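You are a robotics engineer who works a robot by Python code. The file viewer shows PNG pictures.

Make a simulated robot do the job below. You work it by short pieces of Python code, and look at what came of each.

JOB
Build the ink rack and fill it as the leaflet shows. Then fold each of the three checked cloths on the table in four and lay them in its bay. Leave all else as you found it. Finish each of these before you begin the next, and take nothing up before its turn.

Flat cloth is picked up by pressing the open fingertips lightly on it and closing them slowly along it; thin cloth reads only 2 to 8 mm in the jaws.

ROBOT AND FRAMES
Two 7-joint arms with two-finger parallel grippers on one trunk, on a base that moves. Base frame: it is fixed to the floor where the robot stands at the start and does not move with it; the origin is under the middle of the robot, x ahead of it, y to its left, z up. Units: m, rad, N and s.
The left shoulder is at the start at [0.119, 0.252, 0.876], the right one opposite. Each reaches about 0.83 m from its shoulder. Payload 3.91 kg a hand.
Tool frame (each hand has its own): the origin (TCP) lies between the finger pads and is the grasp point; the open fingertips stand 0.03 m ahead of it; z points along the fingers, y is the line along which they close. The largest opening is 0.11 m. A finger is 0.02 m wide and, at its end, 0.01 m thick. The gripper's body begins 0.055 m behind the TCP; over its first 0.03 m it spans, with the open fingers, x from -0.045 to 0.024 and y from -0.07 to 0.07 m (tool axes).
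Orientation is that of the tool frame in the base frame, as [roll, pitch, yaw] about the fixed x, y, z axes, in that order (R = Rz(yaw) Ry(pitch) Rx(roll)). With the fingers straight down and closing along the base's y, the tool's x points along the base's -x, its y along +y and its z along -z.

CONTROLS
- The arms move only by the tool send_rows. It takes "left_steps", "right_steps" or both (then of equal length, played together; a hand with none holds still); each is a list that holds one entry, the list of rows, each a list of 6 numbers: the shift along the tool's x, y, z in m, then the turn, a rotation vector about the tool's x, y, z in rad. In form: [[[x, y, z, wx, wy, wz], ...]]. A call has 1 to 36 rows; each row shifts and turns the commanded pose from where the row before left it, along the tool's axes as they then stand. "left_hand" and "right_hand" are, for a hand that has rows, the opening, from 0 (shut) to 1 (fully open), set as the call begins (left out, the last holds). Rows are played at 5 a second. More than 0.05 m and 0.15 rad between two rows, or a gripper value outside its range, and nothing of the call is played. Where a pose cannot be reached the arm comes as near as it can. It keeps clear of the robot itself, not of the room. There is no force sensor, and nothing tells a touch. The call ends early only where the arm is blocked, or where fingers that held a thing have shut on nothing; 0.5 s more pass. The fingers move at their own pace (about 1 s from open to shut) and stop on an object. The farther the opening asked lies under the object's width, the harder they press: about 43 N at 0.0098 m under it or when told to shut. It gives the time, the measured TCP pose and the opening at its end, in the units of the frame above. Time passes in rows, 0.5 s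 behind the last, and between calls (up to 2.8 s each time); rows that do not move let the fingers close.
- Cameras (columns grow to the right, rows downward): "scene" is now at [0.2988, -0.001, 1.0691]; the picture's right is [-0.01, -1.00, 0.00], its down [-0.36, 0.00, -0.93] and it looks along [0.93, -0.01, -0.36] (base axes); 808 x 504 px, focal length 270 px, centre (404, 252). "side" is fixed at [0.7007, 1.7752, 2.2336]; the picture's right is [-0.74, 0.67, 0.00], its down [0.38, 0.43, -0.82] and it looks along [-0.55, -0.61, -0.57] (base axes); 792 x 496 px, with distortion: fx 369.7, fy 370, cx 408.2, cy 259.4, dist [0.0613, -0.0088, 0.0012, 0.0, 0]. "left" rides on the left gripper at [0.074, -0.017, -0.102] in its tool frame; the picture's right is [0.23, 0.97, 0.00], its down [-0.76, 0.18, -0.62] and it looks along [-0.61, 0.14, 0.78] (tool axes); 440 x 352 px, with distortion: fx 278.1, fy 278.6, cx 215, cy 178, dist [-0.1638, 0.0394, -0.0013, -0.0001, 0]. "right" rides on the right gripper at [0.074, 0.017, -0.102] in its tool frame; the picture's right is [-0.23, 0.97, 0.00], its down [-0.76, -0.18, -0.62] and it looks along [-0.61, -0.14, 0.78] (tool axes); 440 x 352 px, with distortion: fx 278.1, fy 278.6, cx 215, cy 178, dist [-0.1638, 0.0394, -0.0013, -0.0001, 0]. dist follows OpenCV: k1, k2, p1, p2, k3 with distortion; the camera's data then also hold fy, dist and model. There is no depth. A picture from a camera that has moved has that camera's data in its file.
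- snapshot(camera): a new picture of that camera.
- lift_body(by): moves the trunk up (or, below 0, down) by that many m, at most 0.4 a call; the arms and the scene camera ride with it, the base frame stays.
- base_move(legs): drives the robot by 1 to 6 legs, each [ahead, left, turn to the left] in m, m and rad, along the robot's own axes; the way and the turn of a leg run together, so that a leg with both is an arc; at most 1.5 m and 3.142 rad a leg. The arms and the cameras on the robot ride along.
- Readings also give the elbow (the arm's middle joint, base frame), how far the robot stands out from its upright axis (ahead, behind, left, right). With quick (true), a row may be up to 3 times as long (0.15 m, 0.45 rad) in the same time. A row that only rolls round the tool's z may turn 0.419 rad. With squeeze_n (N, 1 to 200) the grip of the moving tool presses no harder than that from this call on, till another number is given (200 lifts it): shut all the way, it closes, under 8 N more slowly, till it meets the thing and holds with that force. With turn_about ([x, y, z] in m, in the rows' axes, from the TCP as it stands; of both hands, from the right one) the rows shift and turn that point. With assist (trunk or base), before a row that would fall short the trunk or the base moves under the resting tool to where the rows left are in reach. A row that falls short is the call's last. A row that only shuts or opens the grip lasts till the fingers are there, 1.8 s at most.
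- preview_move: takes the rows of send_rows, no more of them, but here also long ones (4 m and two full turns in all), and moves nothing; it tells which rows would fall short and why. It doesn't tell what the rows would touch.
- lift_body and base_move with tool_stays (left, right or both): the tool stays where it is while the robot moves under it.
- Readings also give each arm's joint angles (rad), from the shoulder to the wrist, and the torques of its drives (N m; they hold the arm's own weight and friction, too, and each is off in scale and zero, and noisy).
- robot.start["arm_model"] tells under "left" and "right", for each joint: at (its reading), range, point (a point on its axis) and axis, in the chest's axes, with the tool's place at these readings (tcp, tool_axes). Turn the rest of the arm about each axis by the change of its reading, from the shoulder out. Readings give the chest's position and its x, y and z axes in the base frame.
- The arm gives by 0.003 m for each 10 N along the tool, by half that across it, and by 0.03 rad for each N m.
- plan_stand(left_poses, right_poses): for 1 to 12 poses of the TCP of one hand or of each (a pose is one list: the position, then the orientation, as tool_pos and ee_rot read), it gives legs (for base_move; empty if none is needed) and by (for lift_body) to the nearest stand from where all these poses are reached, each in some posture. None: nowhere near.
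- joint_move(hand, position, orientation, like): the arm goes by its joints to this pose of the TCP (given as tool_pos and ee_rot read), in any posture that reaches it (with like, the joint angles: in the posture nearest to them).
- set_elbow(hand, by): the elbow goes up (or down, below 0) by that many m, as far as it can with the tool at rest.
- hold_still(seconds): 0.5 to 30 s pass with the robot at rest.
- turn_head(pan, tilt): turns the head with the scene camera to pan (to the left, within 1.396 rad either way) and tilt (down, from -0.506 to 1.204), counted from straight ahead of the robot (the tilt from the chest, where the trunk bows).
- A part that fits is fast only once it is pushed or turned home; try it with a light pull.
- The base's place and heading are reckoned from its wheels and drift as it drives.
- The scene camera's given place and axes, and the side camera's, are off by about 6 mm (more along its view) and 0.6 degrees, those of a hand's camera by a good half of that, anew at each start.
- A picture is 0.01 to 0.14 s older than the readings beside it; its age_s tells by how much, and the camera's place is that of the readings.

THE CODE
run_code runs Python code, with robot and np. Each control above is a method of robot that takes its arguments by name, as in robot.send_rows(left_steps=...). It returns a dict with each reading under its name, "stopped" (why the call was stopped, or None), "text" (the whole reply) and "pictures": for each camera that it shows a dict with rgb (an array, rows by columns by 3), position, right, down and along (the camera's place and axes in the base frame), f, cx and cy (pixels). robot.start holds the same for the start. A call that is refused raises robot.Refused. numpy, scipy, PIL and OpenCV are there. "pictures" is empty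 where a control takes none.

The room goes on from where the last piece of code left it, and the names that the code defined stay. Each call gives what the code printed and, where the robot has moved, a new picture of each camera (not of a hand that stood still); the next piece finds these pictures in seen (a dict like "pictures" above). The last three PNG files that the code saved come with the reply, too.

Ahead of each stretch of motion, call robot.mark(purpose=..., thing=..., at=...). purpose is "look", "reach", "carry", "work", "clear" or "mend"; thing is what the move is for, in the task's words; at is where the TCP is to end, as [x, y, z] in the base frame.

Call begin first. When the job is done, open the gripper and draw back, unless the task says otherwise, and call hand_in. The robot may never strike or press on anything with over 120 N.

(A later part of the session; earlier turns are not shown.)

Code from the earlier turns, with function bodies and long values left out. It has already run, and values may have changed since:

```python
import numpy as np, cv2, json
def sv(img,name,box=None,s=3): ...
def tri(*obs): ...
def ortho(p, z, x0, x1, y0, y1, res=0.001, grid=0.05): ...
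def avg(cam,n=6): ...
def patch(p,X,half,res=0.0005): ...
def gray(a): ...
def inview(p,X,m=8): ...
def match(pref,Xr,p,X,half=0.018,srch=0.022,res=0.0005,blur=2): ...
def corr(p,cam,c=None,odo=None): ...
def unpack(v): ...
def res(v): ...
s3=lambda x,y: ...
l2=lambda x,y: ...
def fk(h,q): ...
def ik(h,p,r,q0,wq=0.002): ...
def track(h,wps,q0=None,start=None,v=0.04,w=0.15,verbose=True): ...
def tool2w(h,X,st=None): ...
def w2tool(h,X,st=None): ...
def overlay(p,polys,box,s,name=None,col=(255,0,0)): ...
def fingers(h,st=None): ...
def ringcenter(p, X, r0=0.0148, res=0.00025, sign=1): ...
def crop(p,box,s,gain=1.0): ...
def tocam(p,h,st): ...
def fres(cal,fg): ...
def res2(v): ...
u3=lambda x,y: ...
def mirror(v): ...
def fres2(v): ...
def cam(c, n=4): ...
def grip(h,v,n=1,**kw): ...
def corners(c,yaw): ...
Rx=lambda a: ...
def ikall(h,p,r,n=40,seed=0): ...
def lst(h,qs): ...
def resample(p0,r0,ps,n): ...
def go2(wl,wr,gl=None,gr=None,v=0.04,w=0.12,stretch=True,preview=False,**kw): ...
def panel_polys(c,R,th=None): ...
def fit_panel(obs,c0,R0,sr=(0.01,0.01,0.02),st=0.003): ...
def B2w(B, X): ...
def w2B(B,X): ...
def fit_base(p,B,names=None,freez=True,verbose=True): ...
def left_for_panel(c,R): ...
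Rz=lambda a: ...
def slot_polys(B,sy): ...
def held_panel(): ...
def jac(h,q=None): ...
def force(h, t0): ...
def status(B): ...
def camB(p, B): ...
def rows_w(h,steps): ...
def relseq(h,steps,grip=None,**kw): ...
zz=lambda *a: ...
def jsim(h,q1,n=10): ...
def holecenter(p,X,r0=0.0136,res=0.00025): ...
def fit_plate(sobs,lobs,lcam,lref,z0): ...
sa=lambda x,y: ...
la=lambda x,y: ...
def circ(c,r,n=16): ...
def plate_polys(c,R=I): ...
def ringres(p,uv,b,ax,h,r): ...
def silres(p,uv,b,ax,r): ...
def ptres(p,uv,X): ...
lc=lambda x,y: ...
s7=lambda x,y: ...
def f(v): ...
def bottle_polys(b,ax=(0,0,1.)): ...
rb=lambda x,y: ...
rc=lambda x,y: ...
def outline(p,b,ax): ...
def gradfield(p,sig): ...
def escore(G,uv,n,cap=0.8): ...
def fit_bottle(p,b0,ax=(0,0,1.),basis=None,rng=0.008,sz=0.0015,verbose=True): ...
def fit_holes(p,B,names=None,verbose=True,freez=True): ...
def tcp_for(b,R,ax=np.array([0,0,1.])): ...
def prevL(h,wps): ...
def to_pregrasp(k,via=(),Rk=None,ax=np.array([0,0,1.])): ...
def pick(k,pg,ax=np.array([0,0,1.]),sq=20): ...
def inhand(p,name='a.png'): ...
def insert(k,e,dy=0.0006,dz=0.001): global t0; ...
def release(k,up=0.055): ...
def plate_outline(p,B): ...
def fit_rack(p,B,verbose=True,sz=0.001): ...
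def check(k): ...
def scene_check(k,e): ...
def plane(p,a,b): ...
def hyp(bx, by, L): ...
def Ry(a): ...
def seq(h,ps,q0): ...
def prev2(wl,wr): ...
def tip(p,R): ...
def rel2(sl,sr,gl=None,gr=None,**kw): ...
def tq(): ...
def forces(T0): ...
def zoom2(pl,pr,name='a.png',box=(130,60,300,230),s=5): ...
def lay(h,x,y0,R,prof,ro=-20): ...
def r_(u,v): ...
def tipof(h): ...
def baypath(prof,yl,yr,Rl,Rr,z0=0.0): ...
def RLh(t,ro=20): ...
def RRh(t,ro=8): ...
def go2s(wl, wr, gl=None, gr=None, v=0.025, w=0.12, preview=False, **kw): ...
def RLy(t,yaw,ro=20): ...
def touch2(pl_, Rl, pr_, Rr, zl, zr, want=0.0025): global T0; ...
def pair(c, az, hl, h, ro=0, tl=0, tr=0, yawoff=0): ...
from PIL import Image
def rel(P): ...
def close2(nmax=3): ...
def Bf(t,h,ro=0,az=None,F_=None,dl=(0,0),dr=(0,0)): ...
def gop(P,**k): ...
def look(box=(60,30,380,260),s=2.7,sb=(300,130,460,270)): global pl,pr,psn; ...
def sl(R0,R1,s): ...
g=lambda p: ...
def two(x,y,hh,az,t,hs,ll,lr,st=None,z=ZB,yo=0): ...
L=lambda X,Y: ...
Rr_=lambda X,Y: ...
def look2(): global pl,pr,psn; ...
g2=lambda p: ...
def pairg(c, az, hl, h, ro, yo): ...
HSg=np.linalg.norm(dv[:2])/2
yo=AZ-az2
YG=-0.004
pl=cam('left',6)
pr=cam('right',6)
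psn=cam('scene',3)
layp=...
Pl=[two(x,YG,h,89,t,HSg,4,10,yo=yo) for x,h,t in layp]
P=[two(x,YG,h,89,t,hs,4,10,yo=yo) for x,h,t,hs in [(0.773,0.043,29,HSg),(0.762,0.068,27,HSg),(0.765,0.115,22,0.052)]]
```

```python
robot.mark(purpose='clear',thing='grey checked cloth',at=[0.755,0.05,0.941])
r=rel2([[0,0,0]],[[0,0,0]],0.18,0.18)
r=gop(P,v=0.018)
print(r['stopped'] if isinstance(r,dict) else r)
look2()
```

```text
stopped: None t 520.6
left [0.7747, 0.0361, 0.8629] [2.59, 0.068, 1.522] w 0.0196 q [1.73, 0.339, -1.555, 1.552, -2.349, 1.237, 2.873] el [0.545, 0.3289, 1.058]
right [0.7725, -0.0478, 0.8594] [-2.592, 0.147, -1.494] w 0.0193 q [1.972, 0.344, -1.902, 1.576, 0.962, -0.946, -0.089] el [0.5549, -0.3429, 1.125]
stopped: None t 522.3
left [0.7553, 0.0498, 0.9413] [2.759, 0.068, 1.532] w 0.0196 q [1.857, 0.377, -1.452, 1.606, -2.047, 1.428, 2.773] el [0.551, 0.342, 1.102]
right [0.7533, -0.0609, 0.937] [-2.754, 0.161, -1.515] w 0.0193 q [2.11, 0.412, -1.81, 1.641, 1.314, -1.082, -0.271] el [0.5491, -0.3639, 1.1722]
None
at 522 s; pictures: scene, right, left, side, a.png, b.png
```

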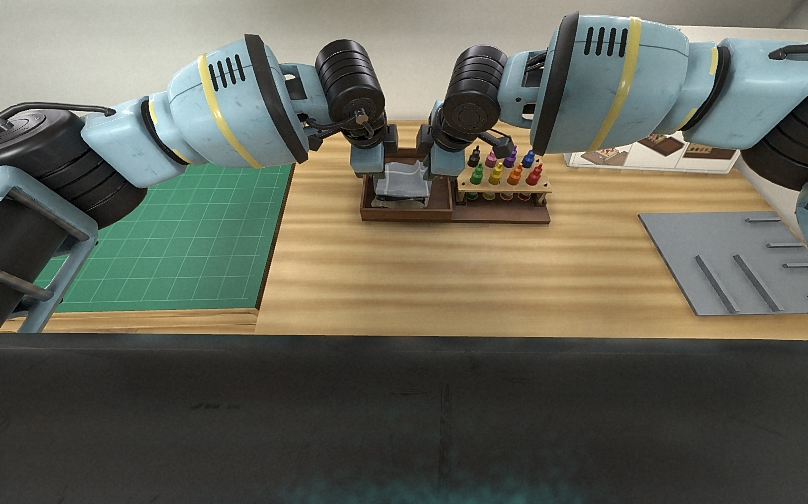

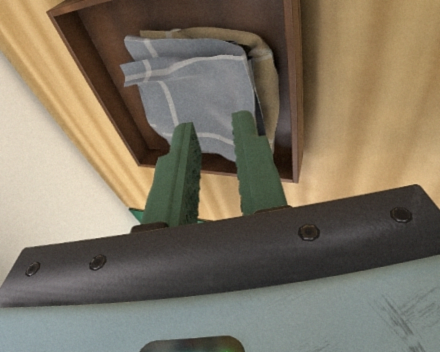

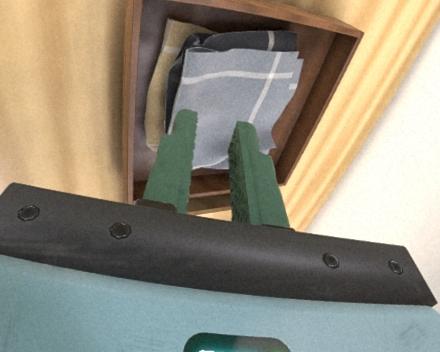

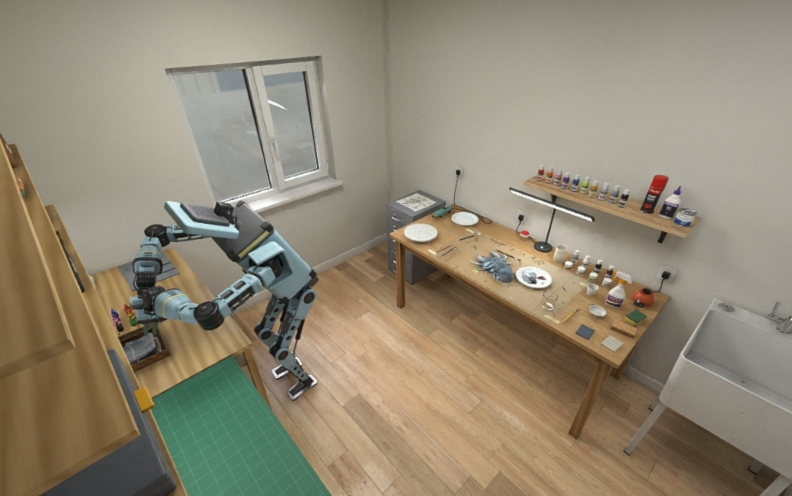

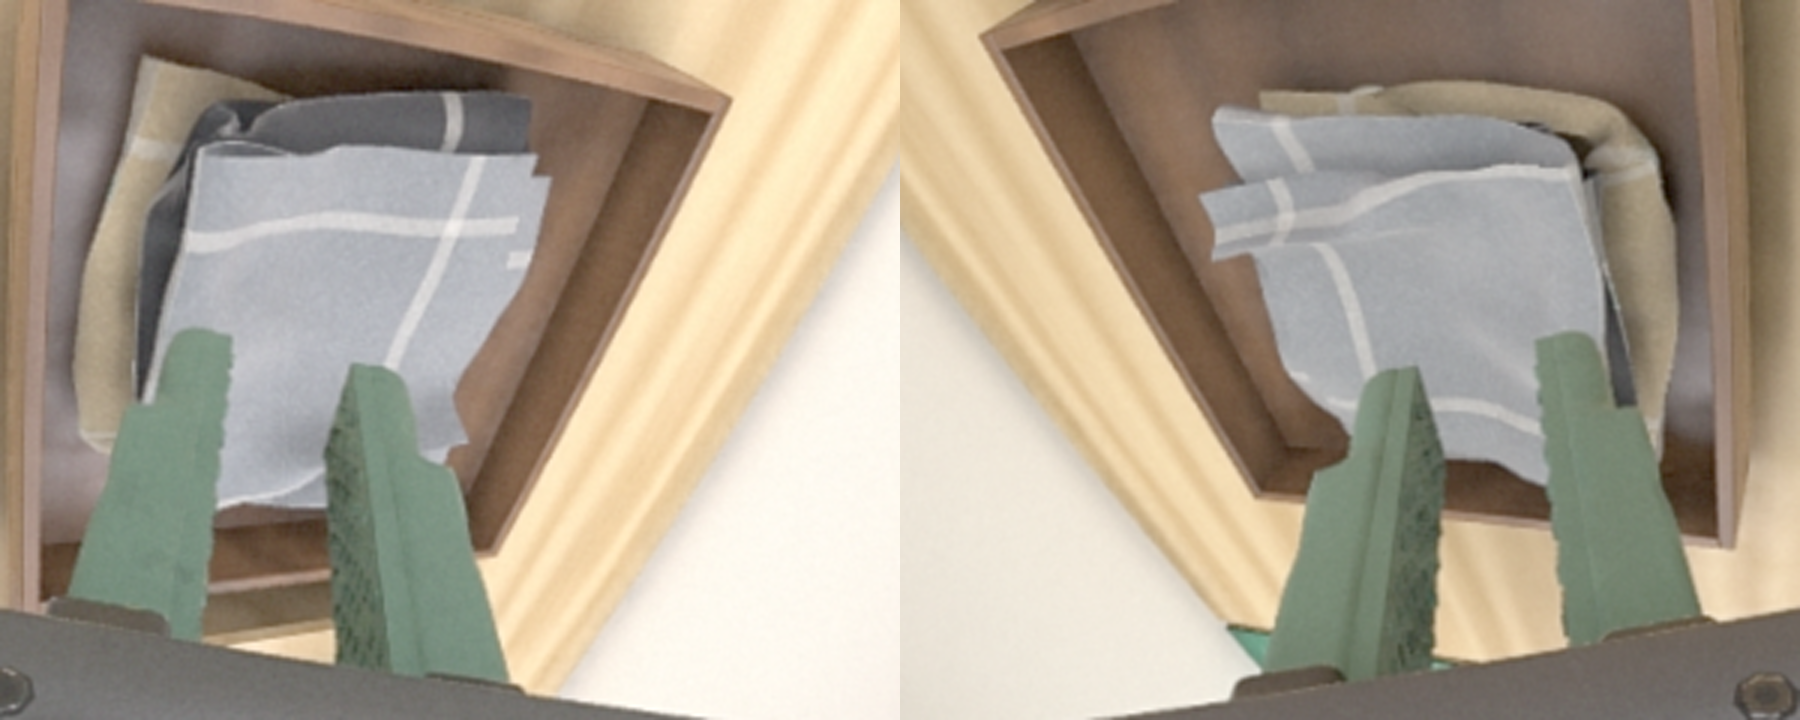

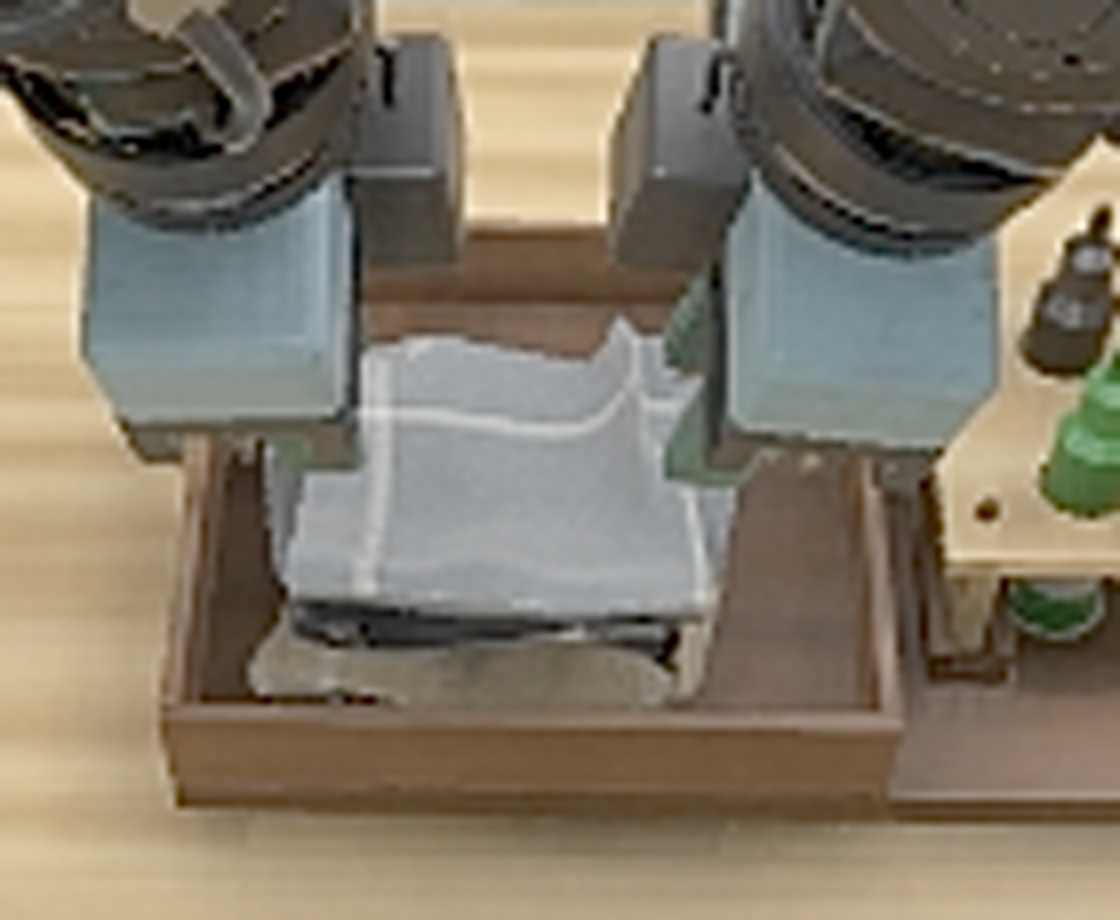

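```python
P=[two(x,YG,h,az,t,hs,4,10,yo=yo) for x,h,az,t,hs in [(0.74,0.145,84,20,0.085),(0.69,0.165,76,18,0.135),(0.63,0.17,68,16,0.19)]]
for p in P: print(p[0][0],p[1][0])
print(gop(P,v=0.035,preview=True))
```

```text
[0.7389 0.0837 0.9715] [ 0.7205 -0.0927  0.9672]
[0.7142 0.1313 0.9919] [ 0.6472 -0.1378  0.9875]
[0.6943 0.1772 0.9972] [ 0.5493 -0.182   0.9928]
9 every row is in reach
{'stopped': None, 'text': 'every row is in reach', 'every row is in reach': '', 'pictures': {}}
at 522 s; pictures: scene, side
```

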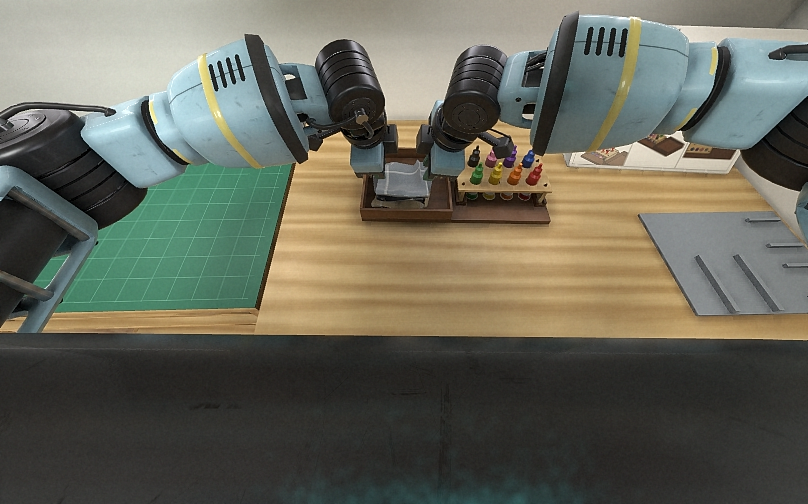

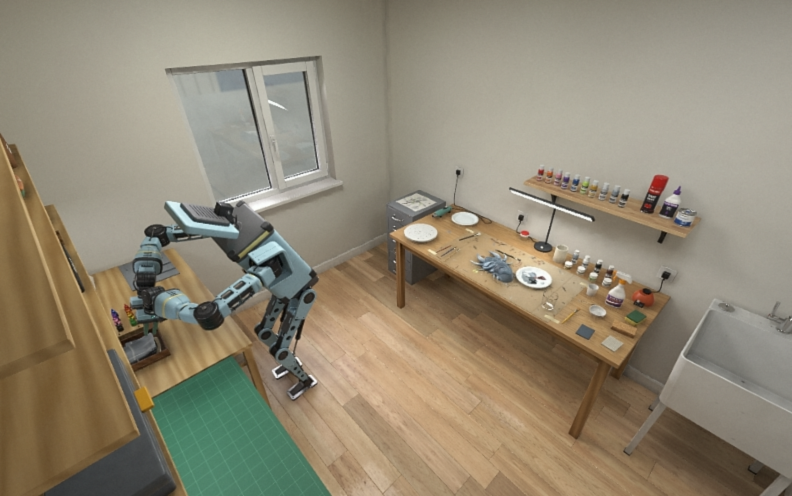

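```python
from scipy.spatial.transform import Rotation as Rot
def sym(x,h,t,hs,d):
    (pl,Rl),(pr,Rr)=two(x,YG,h,89,t,hs,4,10,yo=yo)
    return ((pl,Rot.from_euler('z',-np.radians(d))*Rl),(pr,Rot.from_euler('z',np.radians(d))*Rr))
P=[sym(*a) for a in [(0.745,0.145,20,0.08,5),(0.70,0.165,18,0.125,14),(0.635,0.17,16,0.18,25)]]
for p in P: print(p[0][0],p[1][0])
print(gop(P,v=0.035,preview=True))
```

```text
[0.7362 0.0783 0.9715] [ 0.7334 -0.089   0.9672]
[0.693  0.1232 0.9919] [ 0.6886 -0.134   0.9875]
[0.6299 0.1782 0.9972] [ 0.6236 -0.189   0.9928]
7 every row is in reach
{'stopped': None, 'text': 'every row is in reach', 'every row is in reach': '', 'pictures': {}}
at 522 s; pictures: scene, side
```

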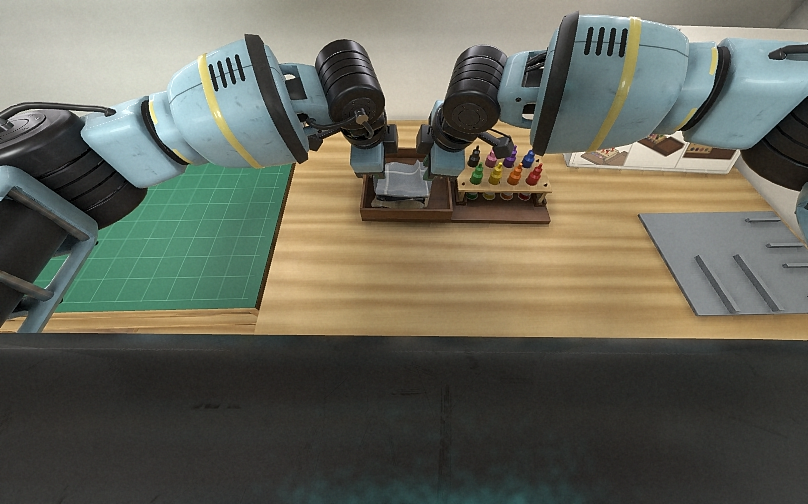

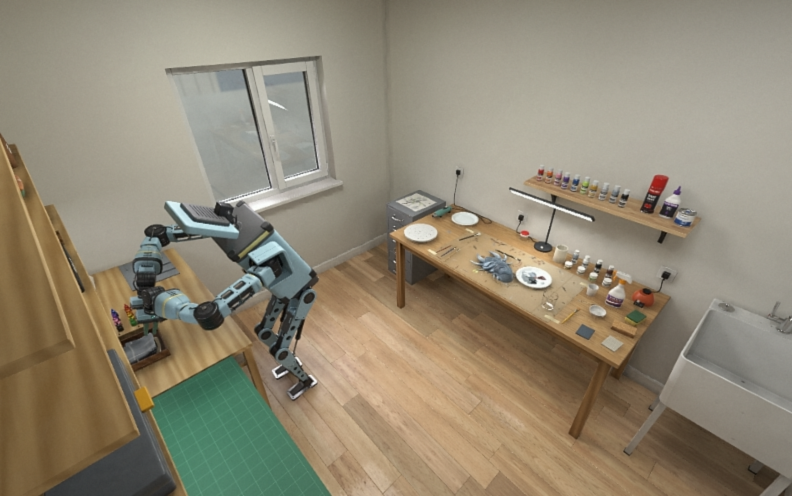

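```python
pl=cam('left',6);pr=cam('right',6);ps=cam('scene',6)
ims=[ortho(p,0.83,0.72,0.96,-0.13,0.12,res=0.0004,grid=0.02) for p in (pl,pr,ps)]
Image.fromarray(np.hstack(ims)).save('a.png')
zoom2(pl,pr,'b.png',box=(110,10,310,190),s=5)
```

```text
at 522 s; pictures: a.png, b.png
```

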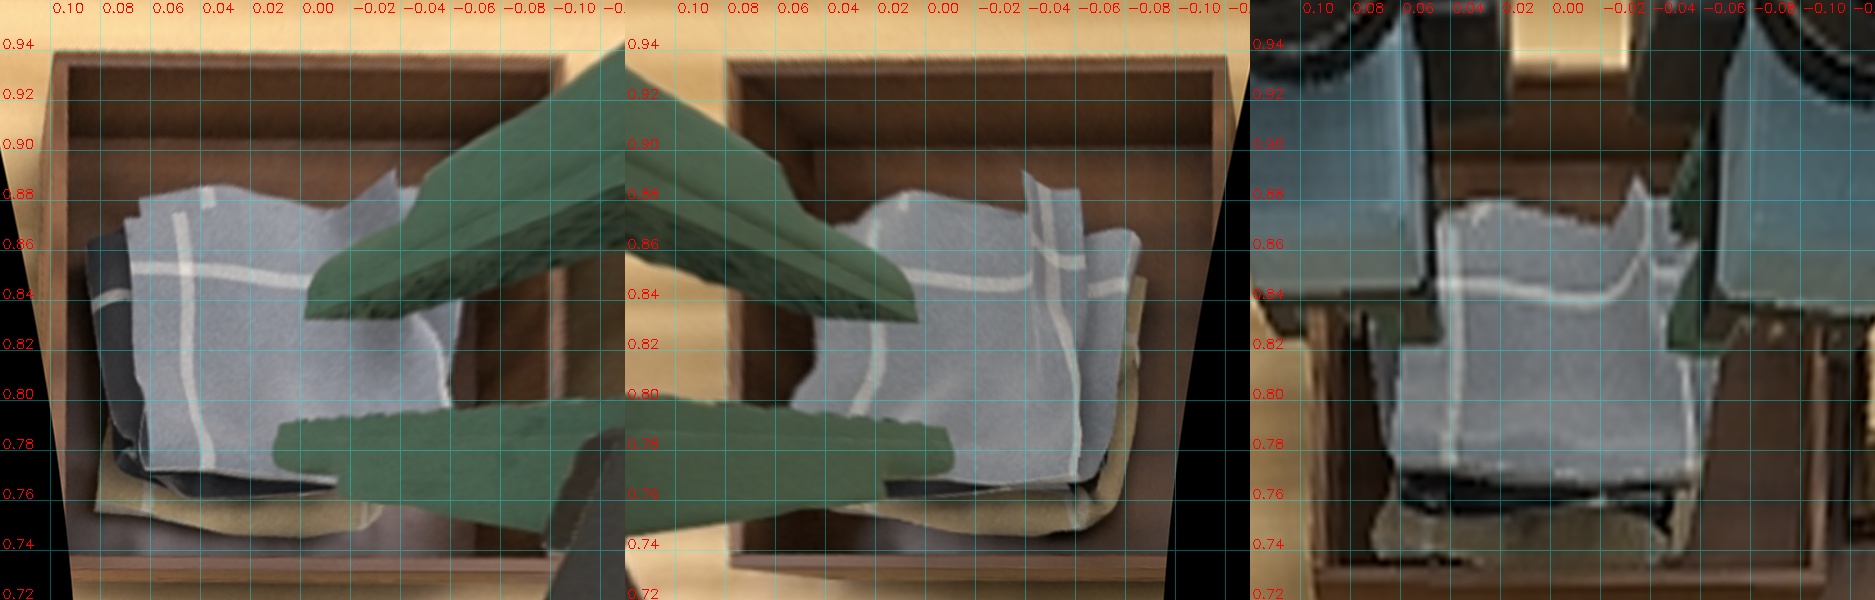

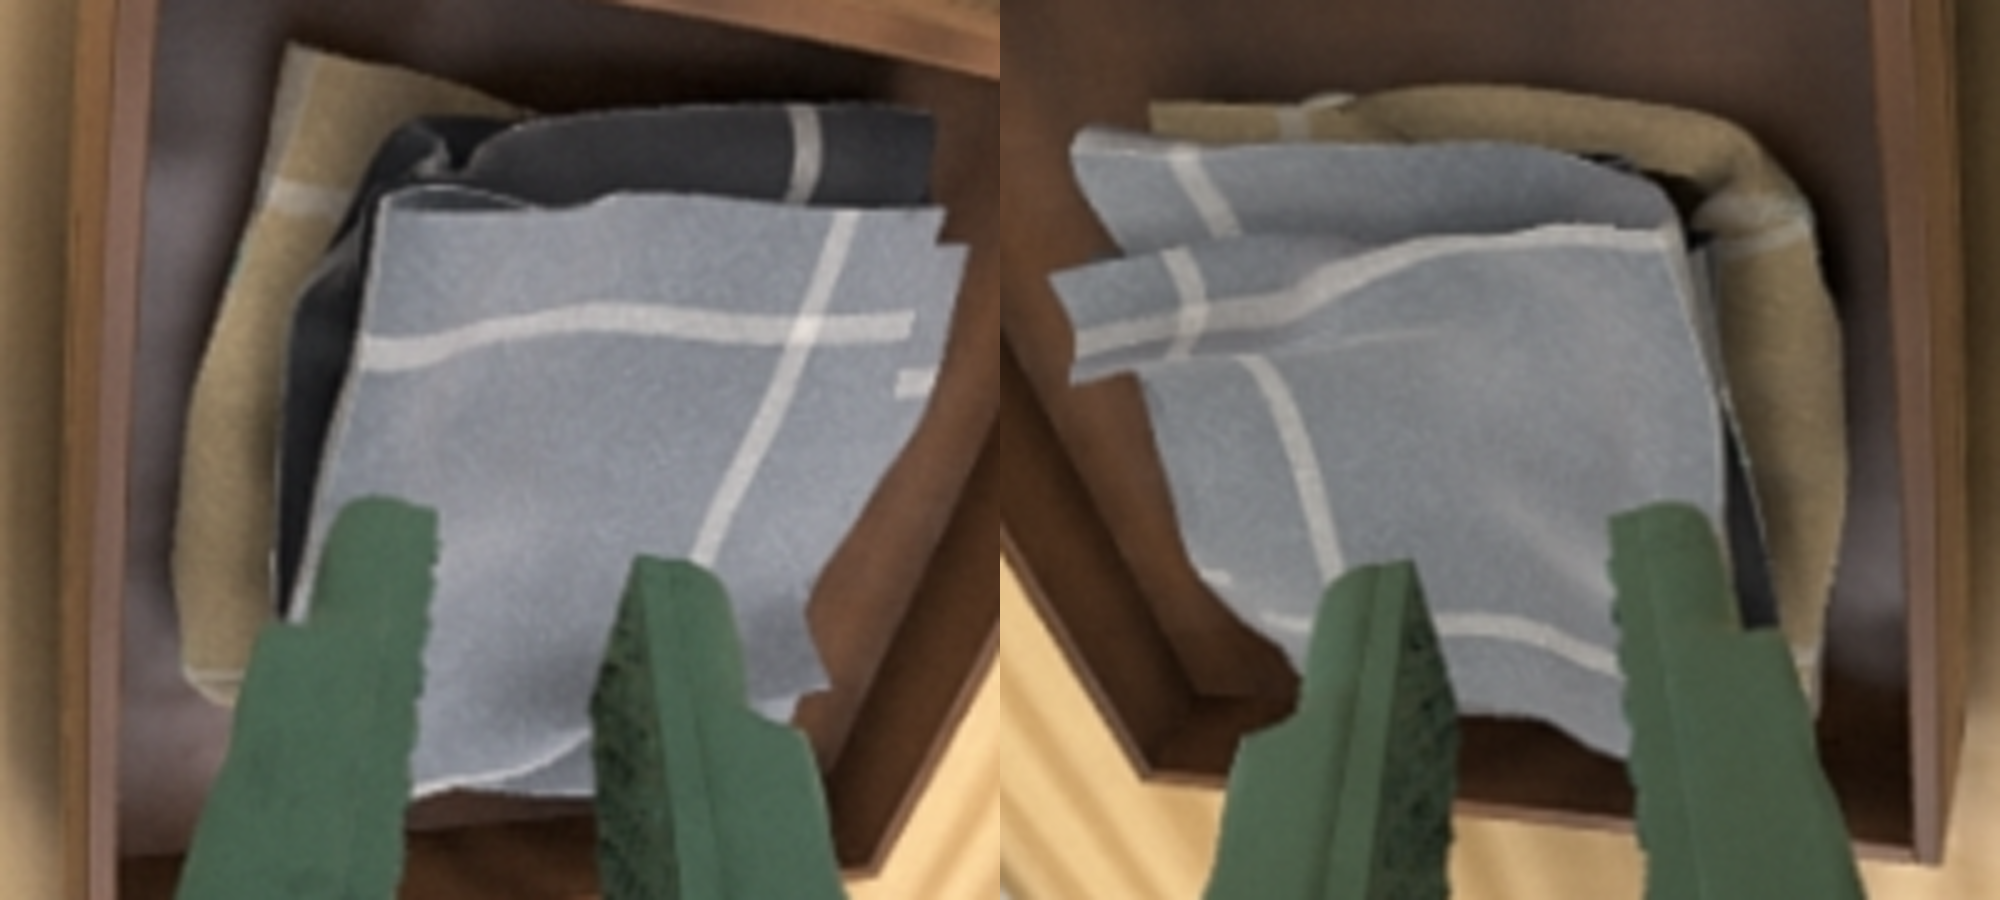

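```python
robot.mark(purpose='clear',thing='grey checked cloth',at=[0.63,0.178,0.997])
r=gop(P,gl=1.0,gr=1.0,v=0.035)
ps=cam('scene',8)
sv(ps['rgb'],'a.png',box=(345,125,565,235),s=8)
sv(ps['rgb'],'b.png',box=(550,10,808,185),s=6)
pd=avg('side',6)
sv(pd['rgb'],'c.png',box=(80,250,240,410),s=7)
```

```text
stopped: None t 524.3
left [0.6304, 0.1776, 0.9971] [2.861, 0.066, 1.101] w 0.1095 q [1.897, 0.901, -1.33, 2.152, -1.702, 1.487, 2.349] el [0.463, 0.4901, 1.129]
right [0.6232, -0.1882, 0.9929] [-2.857, 0.169, -1.101] w 0.1098 q [2.25, 0.955, -1.766, 2.154, 1.613, -1.169, -0.82] el [0.4451, -0.5121, 1.1932]
at 524 s; pictures: scene, right, left, side, a.png, b.png, c.png
```

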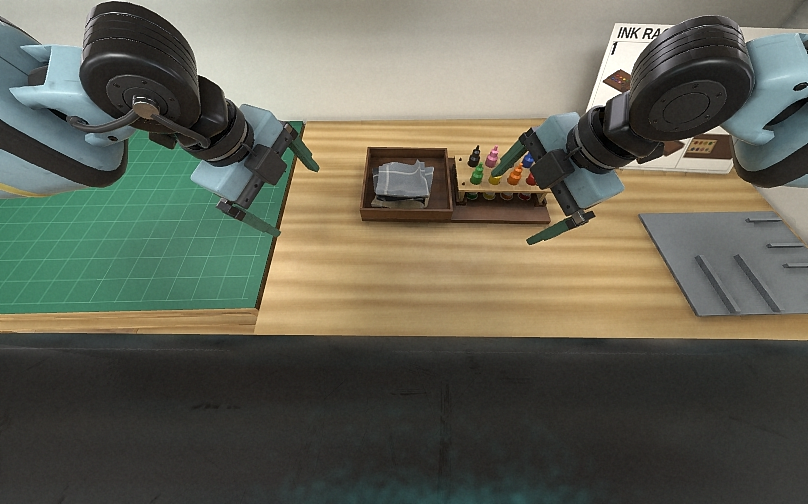

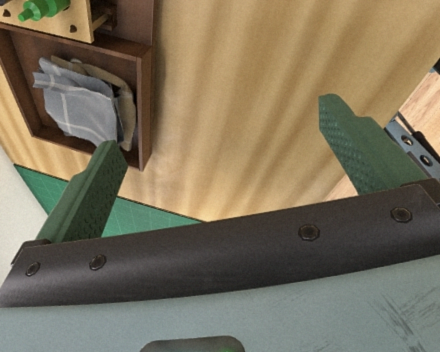

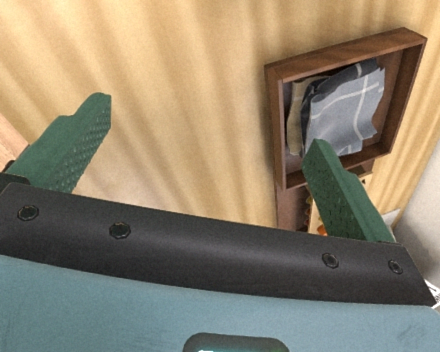

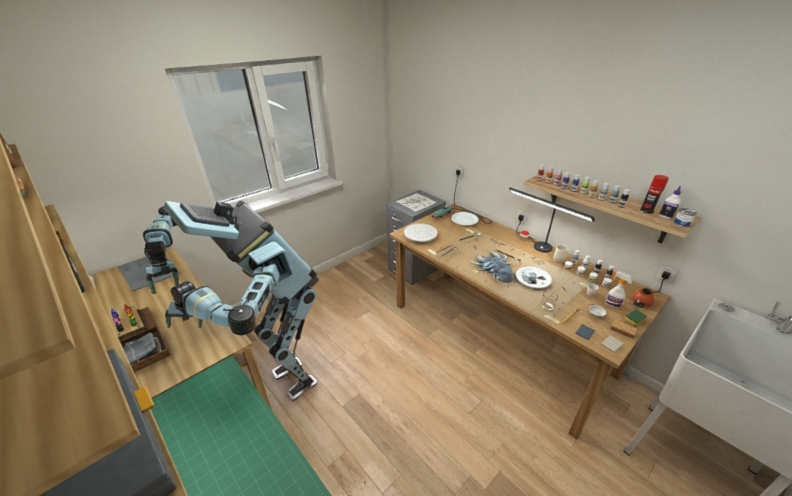

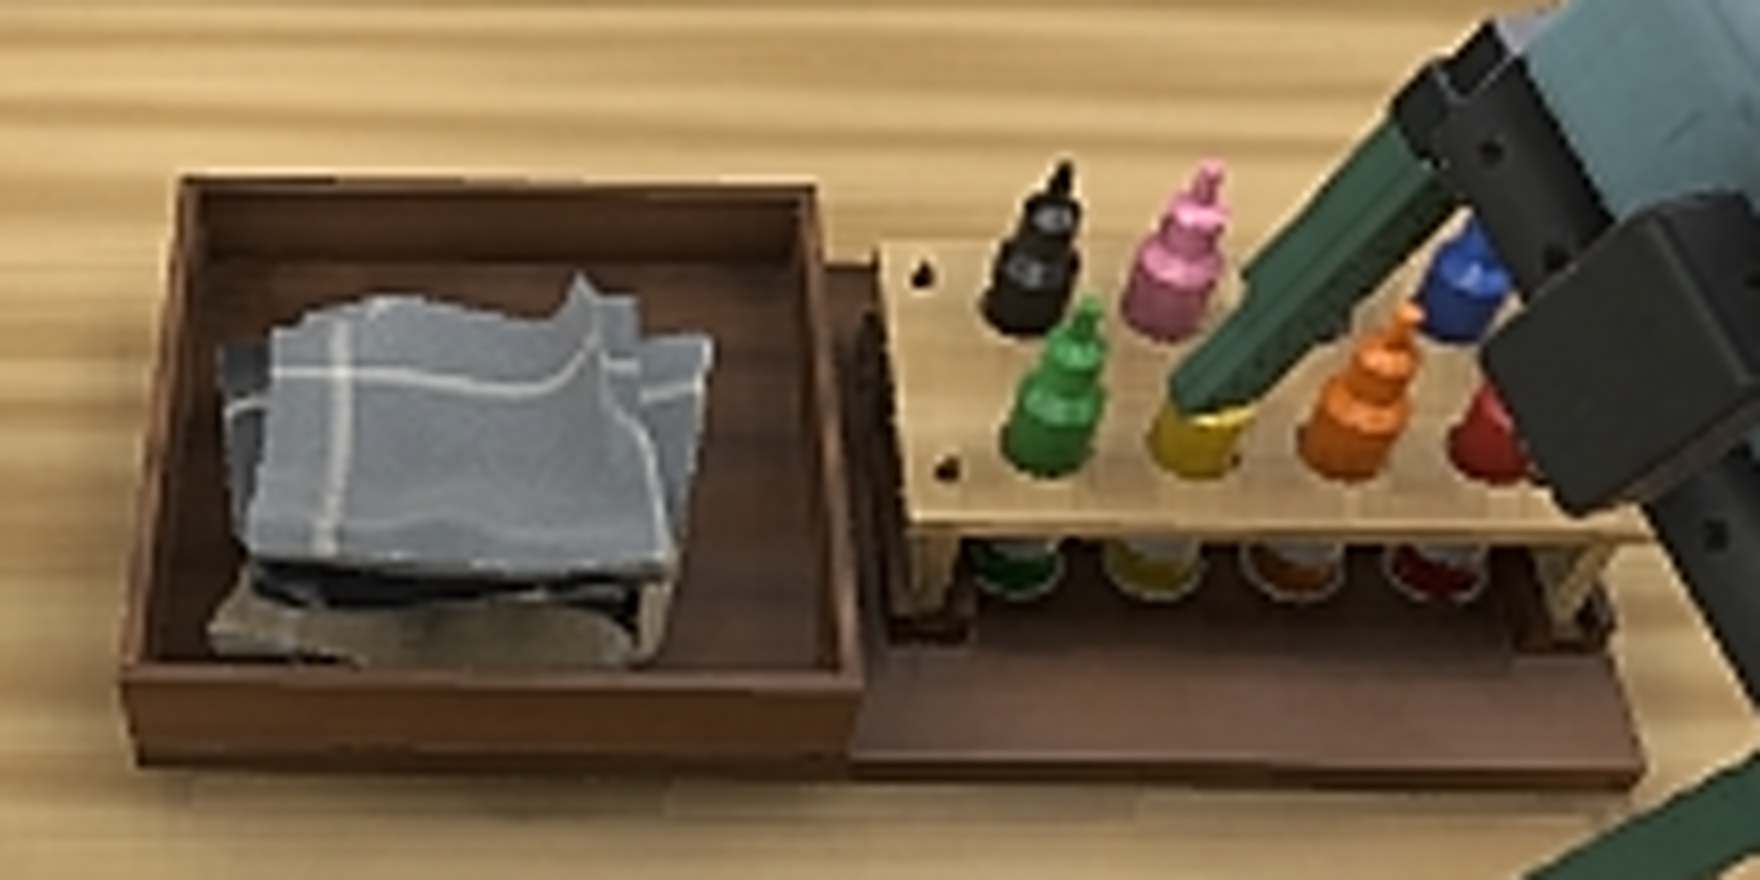

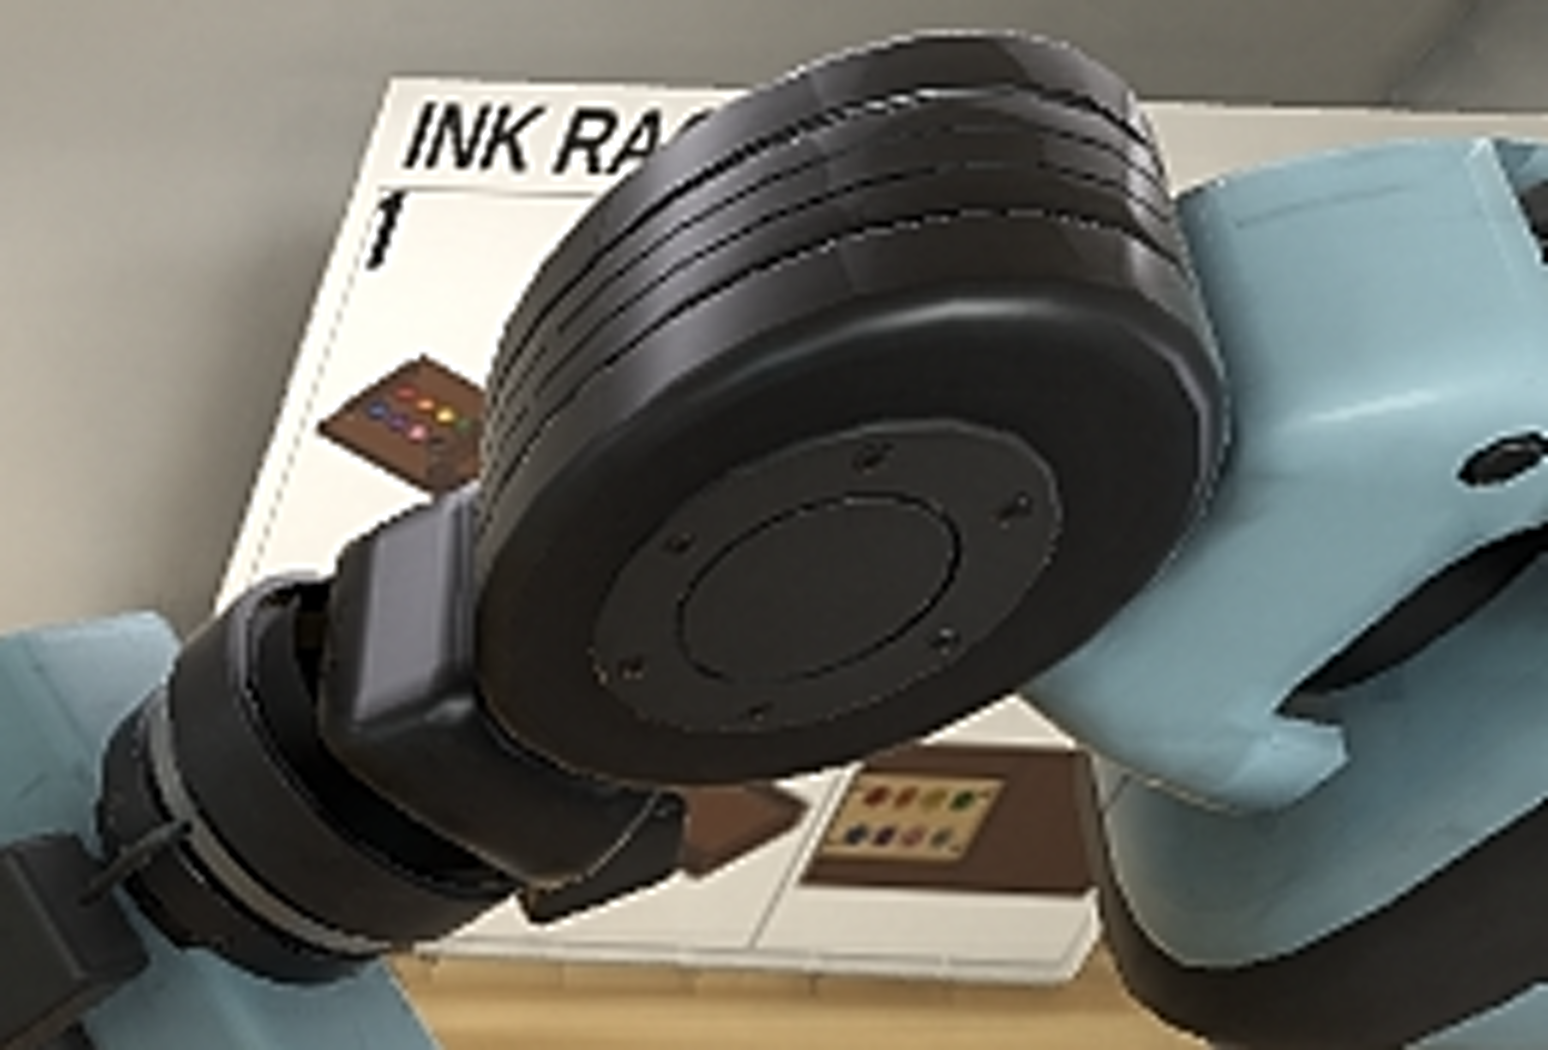

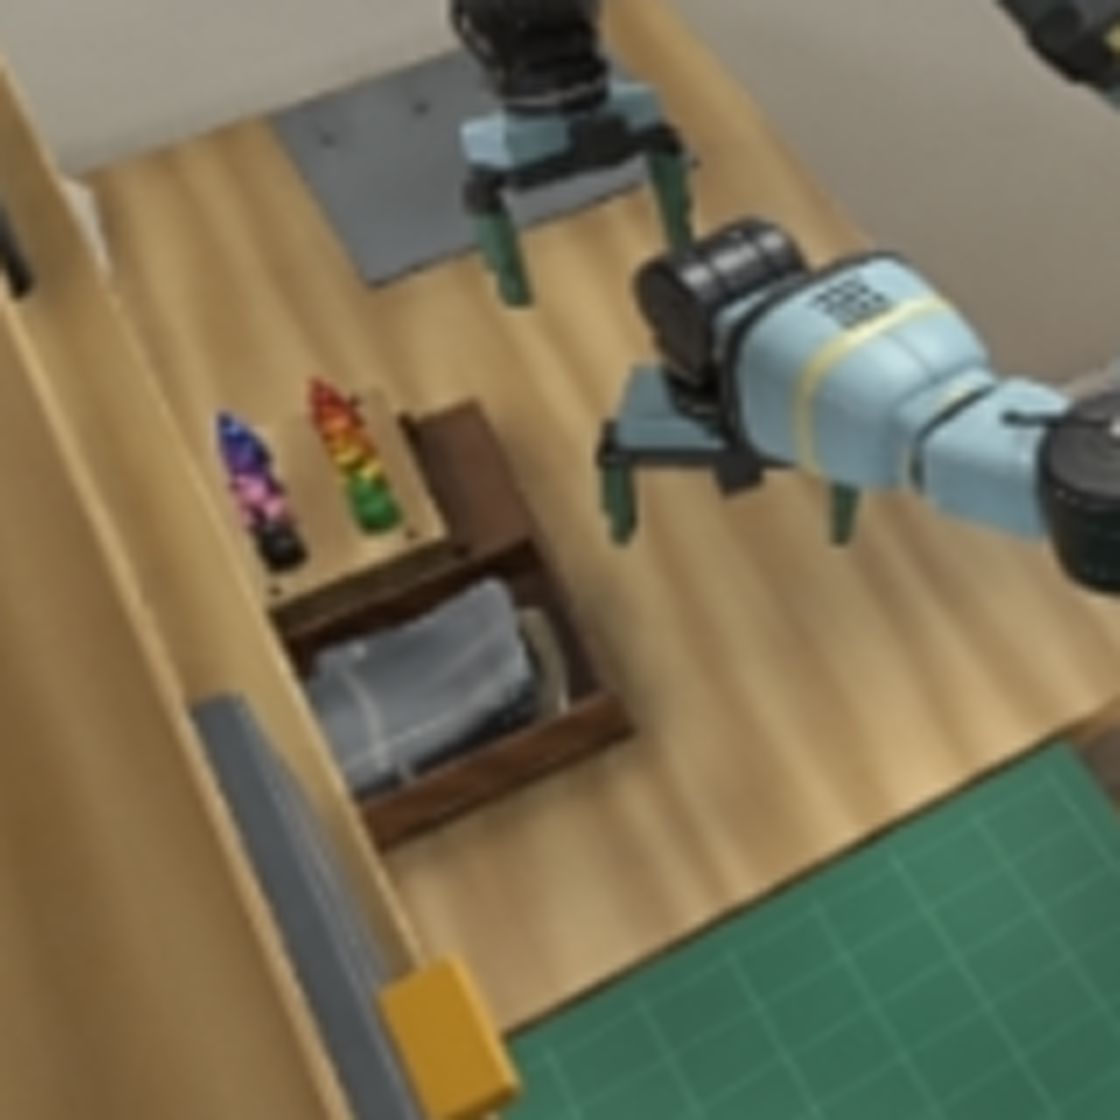

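```python
s0=robot.start['pictures']['side']['rgb']
d=np.abs(cv2.GaussianBlur(s0.astype('f4'),(0,0),1.2)-cv2.GaussianBlur(pd['rgb'].astype('f4'),(0,0),1.2)).max(2)
dm=np.clip(d*4,0,255).astype('u1')
Image.fromarray(np.vstack([np.hstack([s0,pd['rgb']]),np.hstack([np.dstack([dm]*3),np.zeros_like(s0)])])).save('a.png')
pl=cam('left',8);pr=cam('right',8)
f=lambda p,b:cv2.resize(np.clip(255*(p['rgb'][b[1]:b[3],b[0]:b[2]]/255.)**0.7,0,255).astype('u1'),None,fx=6,fy=6,interpolation=cv2.INTER_CUBIC)
Image.fromarray(np.hstack([f(pl,(260,30,420,190)),f(pr,(0,20,160,180))])).save('b.png')
```

```text
at 524 s; pictures: a.png, b.png
```

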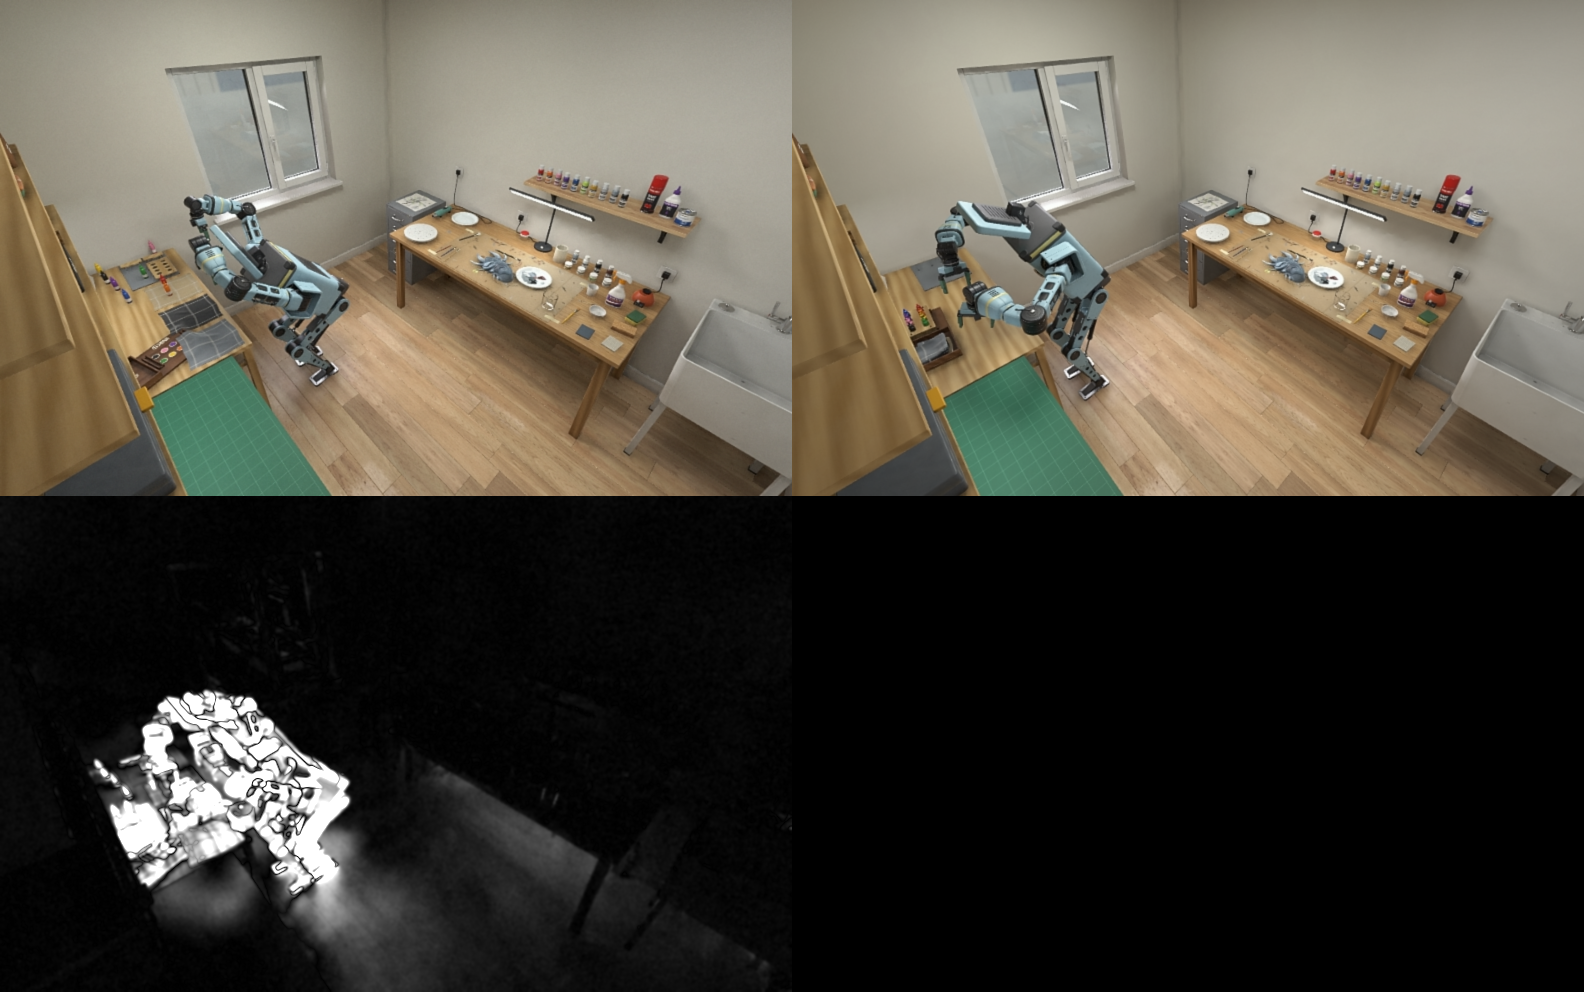

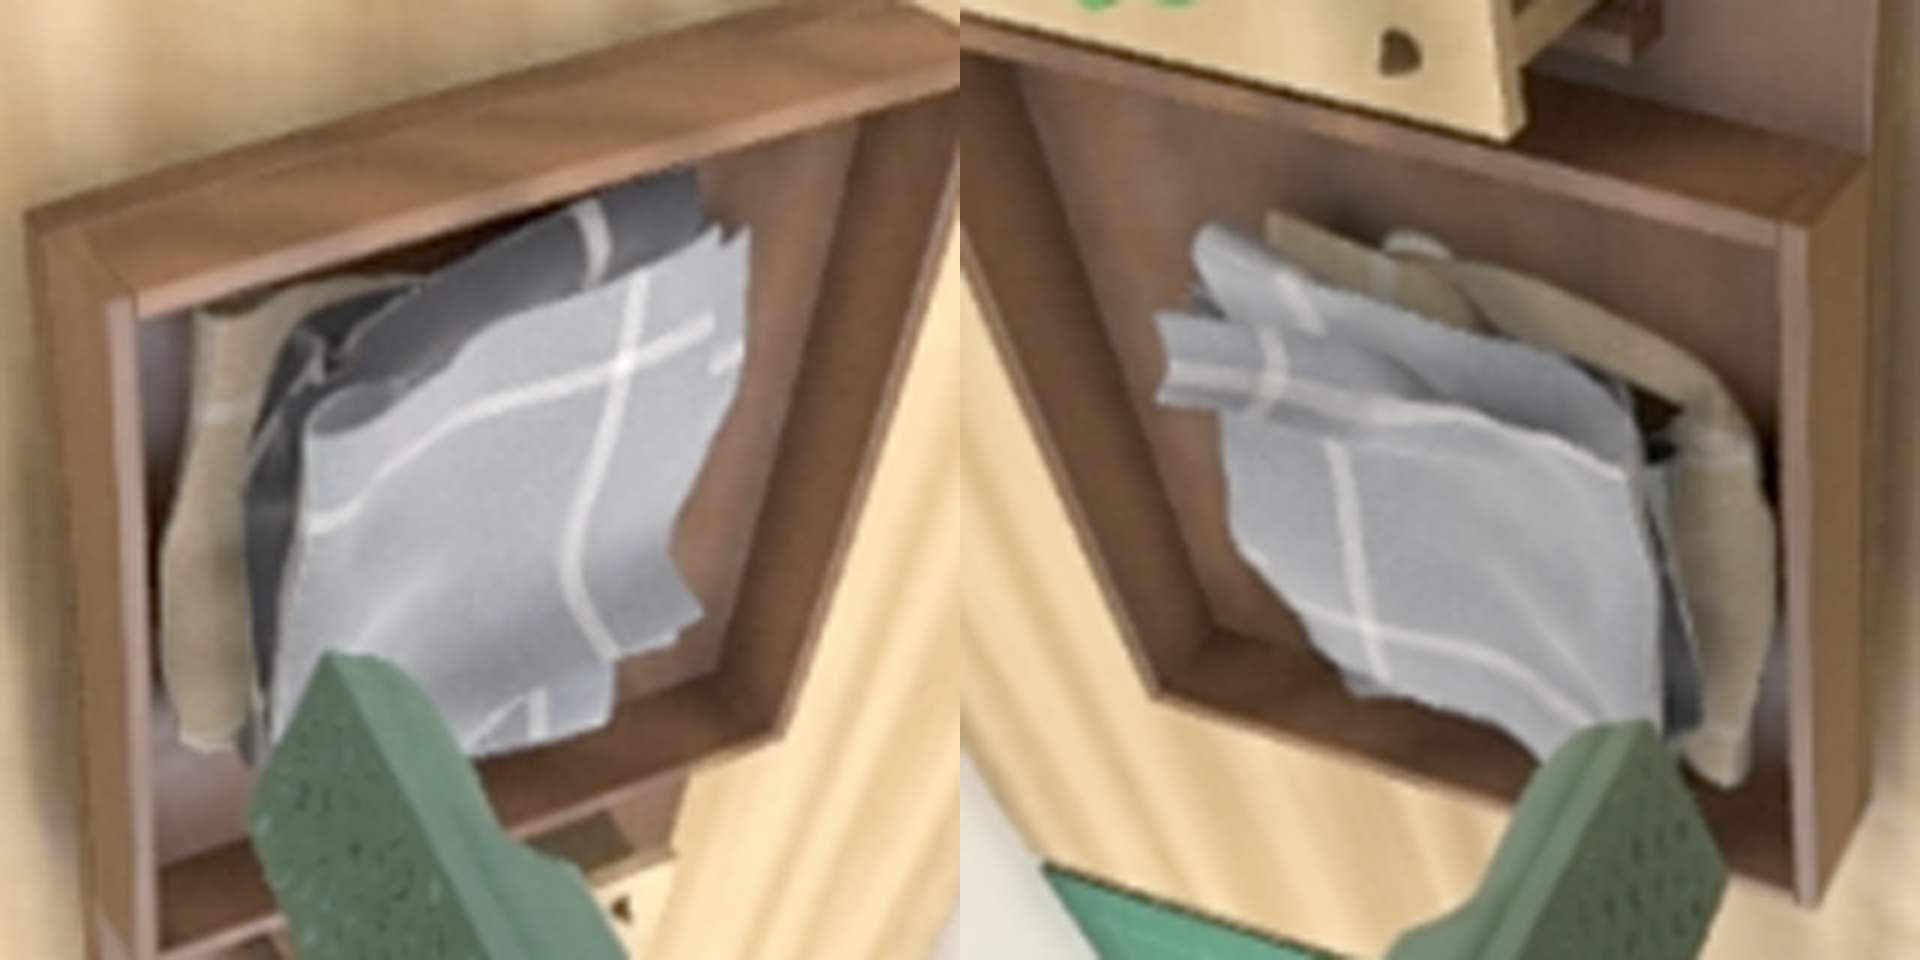

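Request:
hand_in()

```text
Handed in.
```

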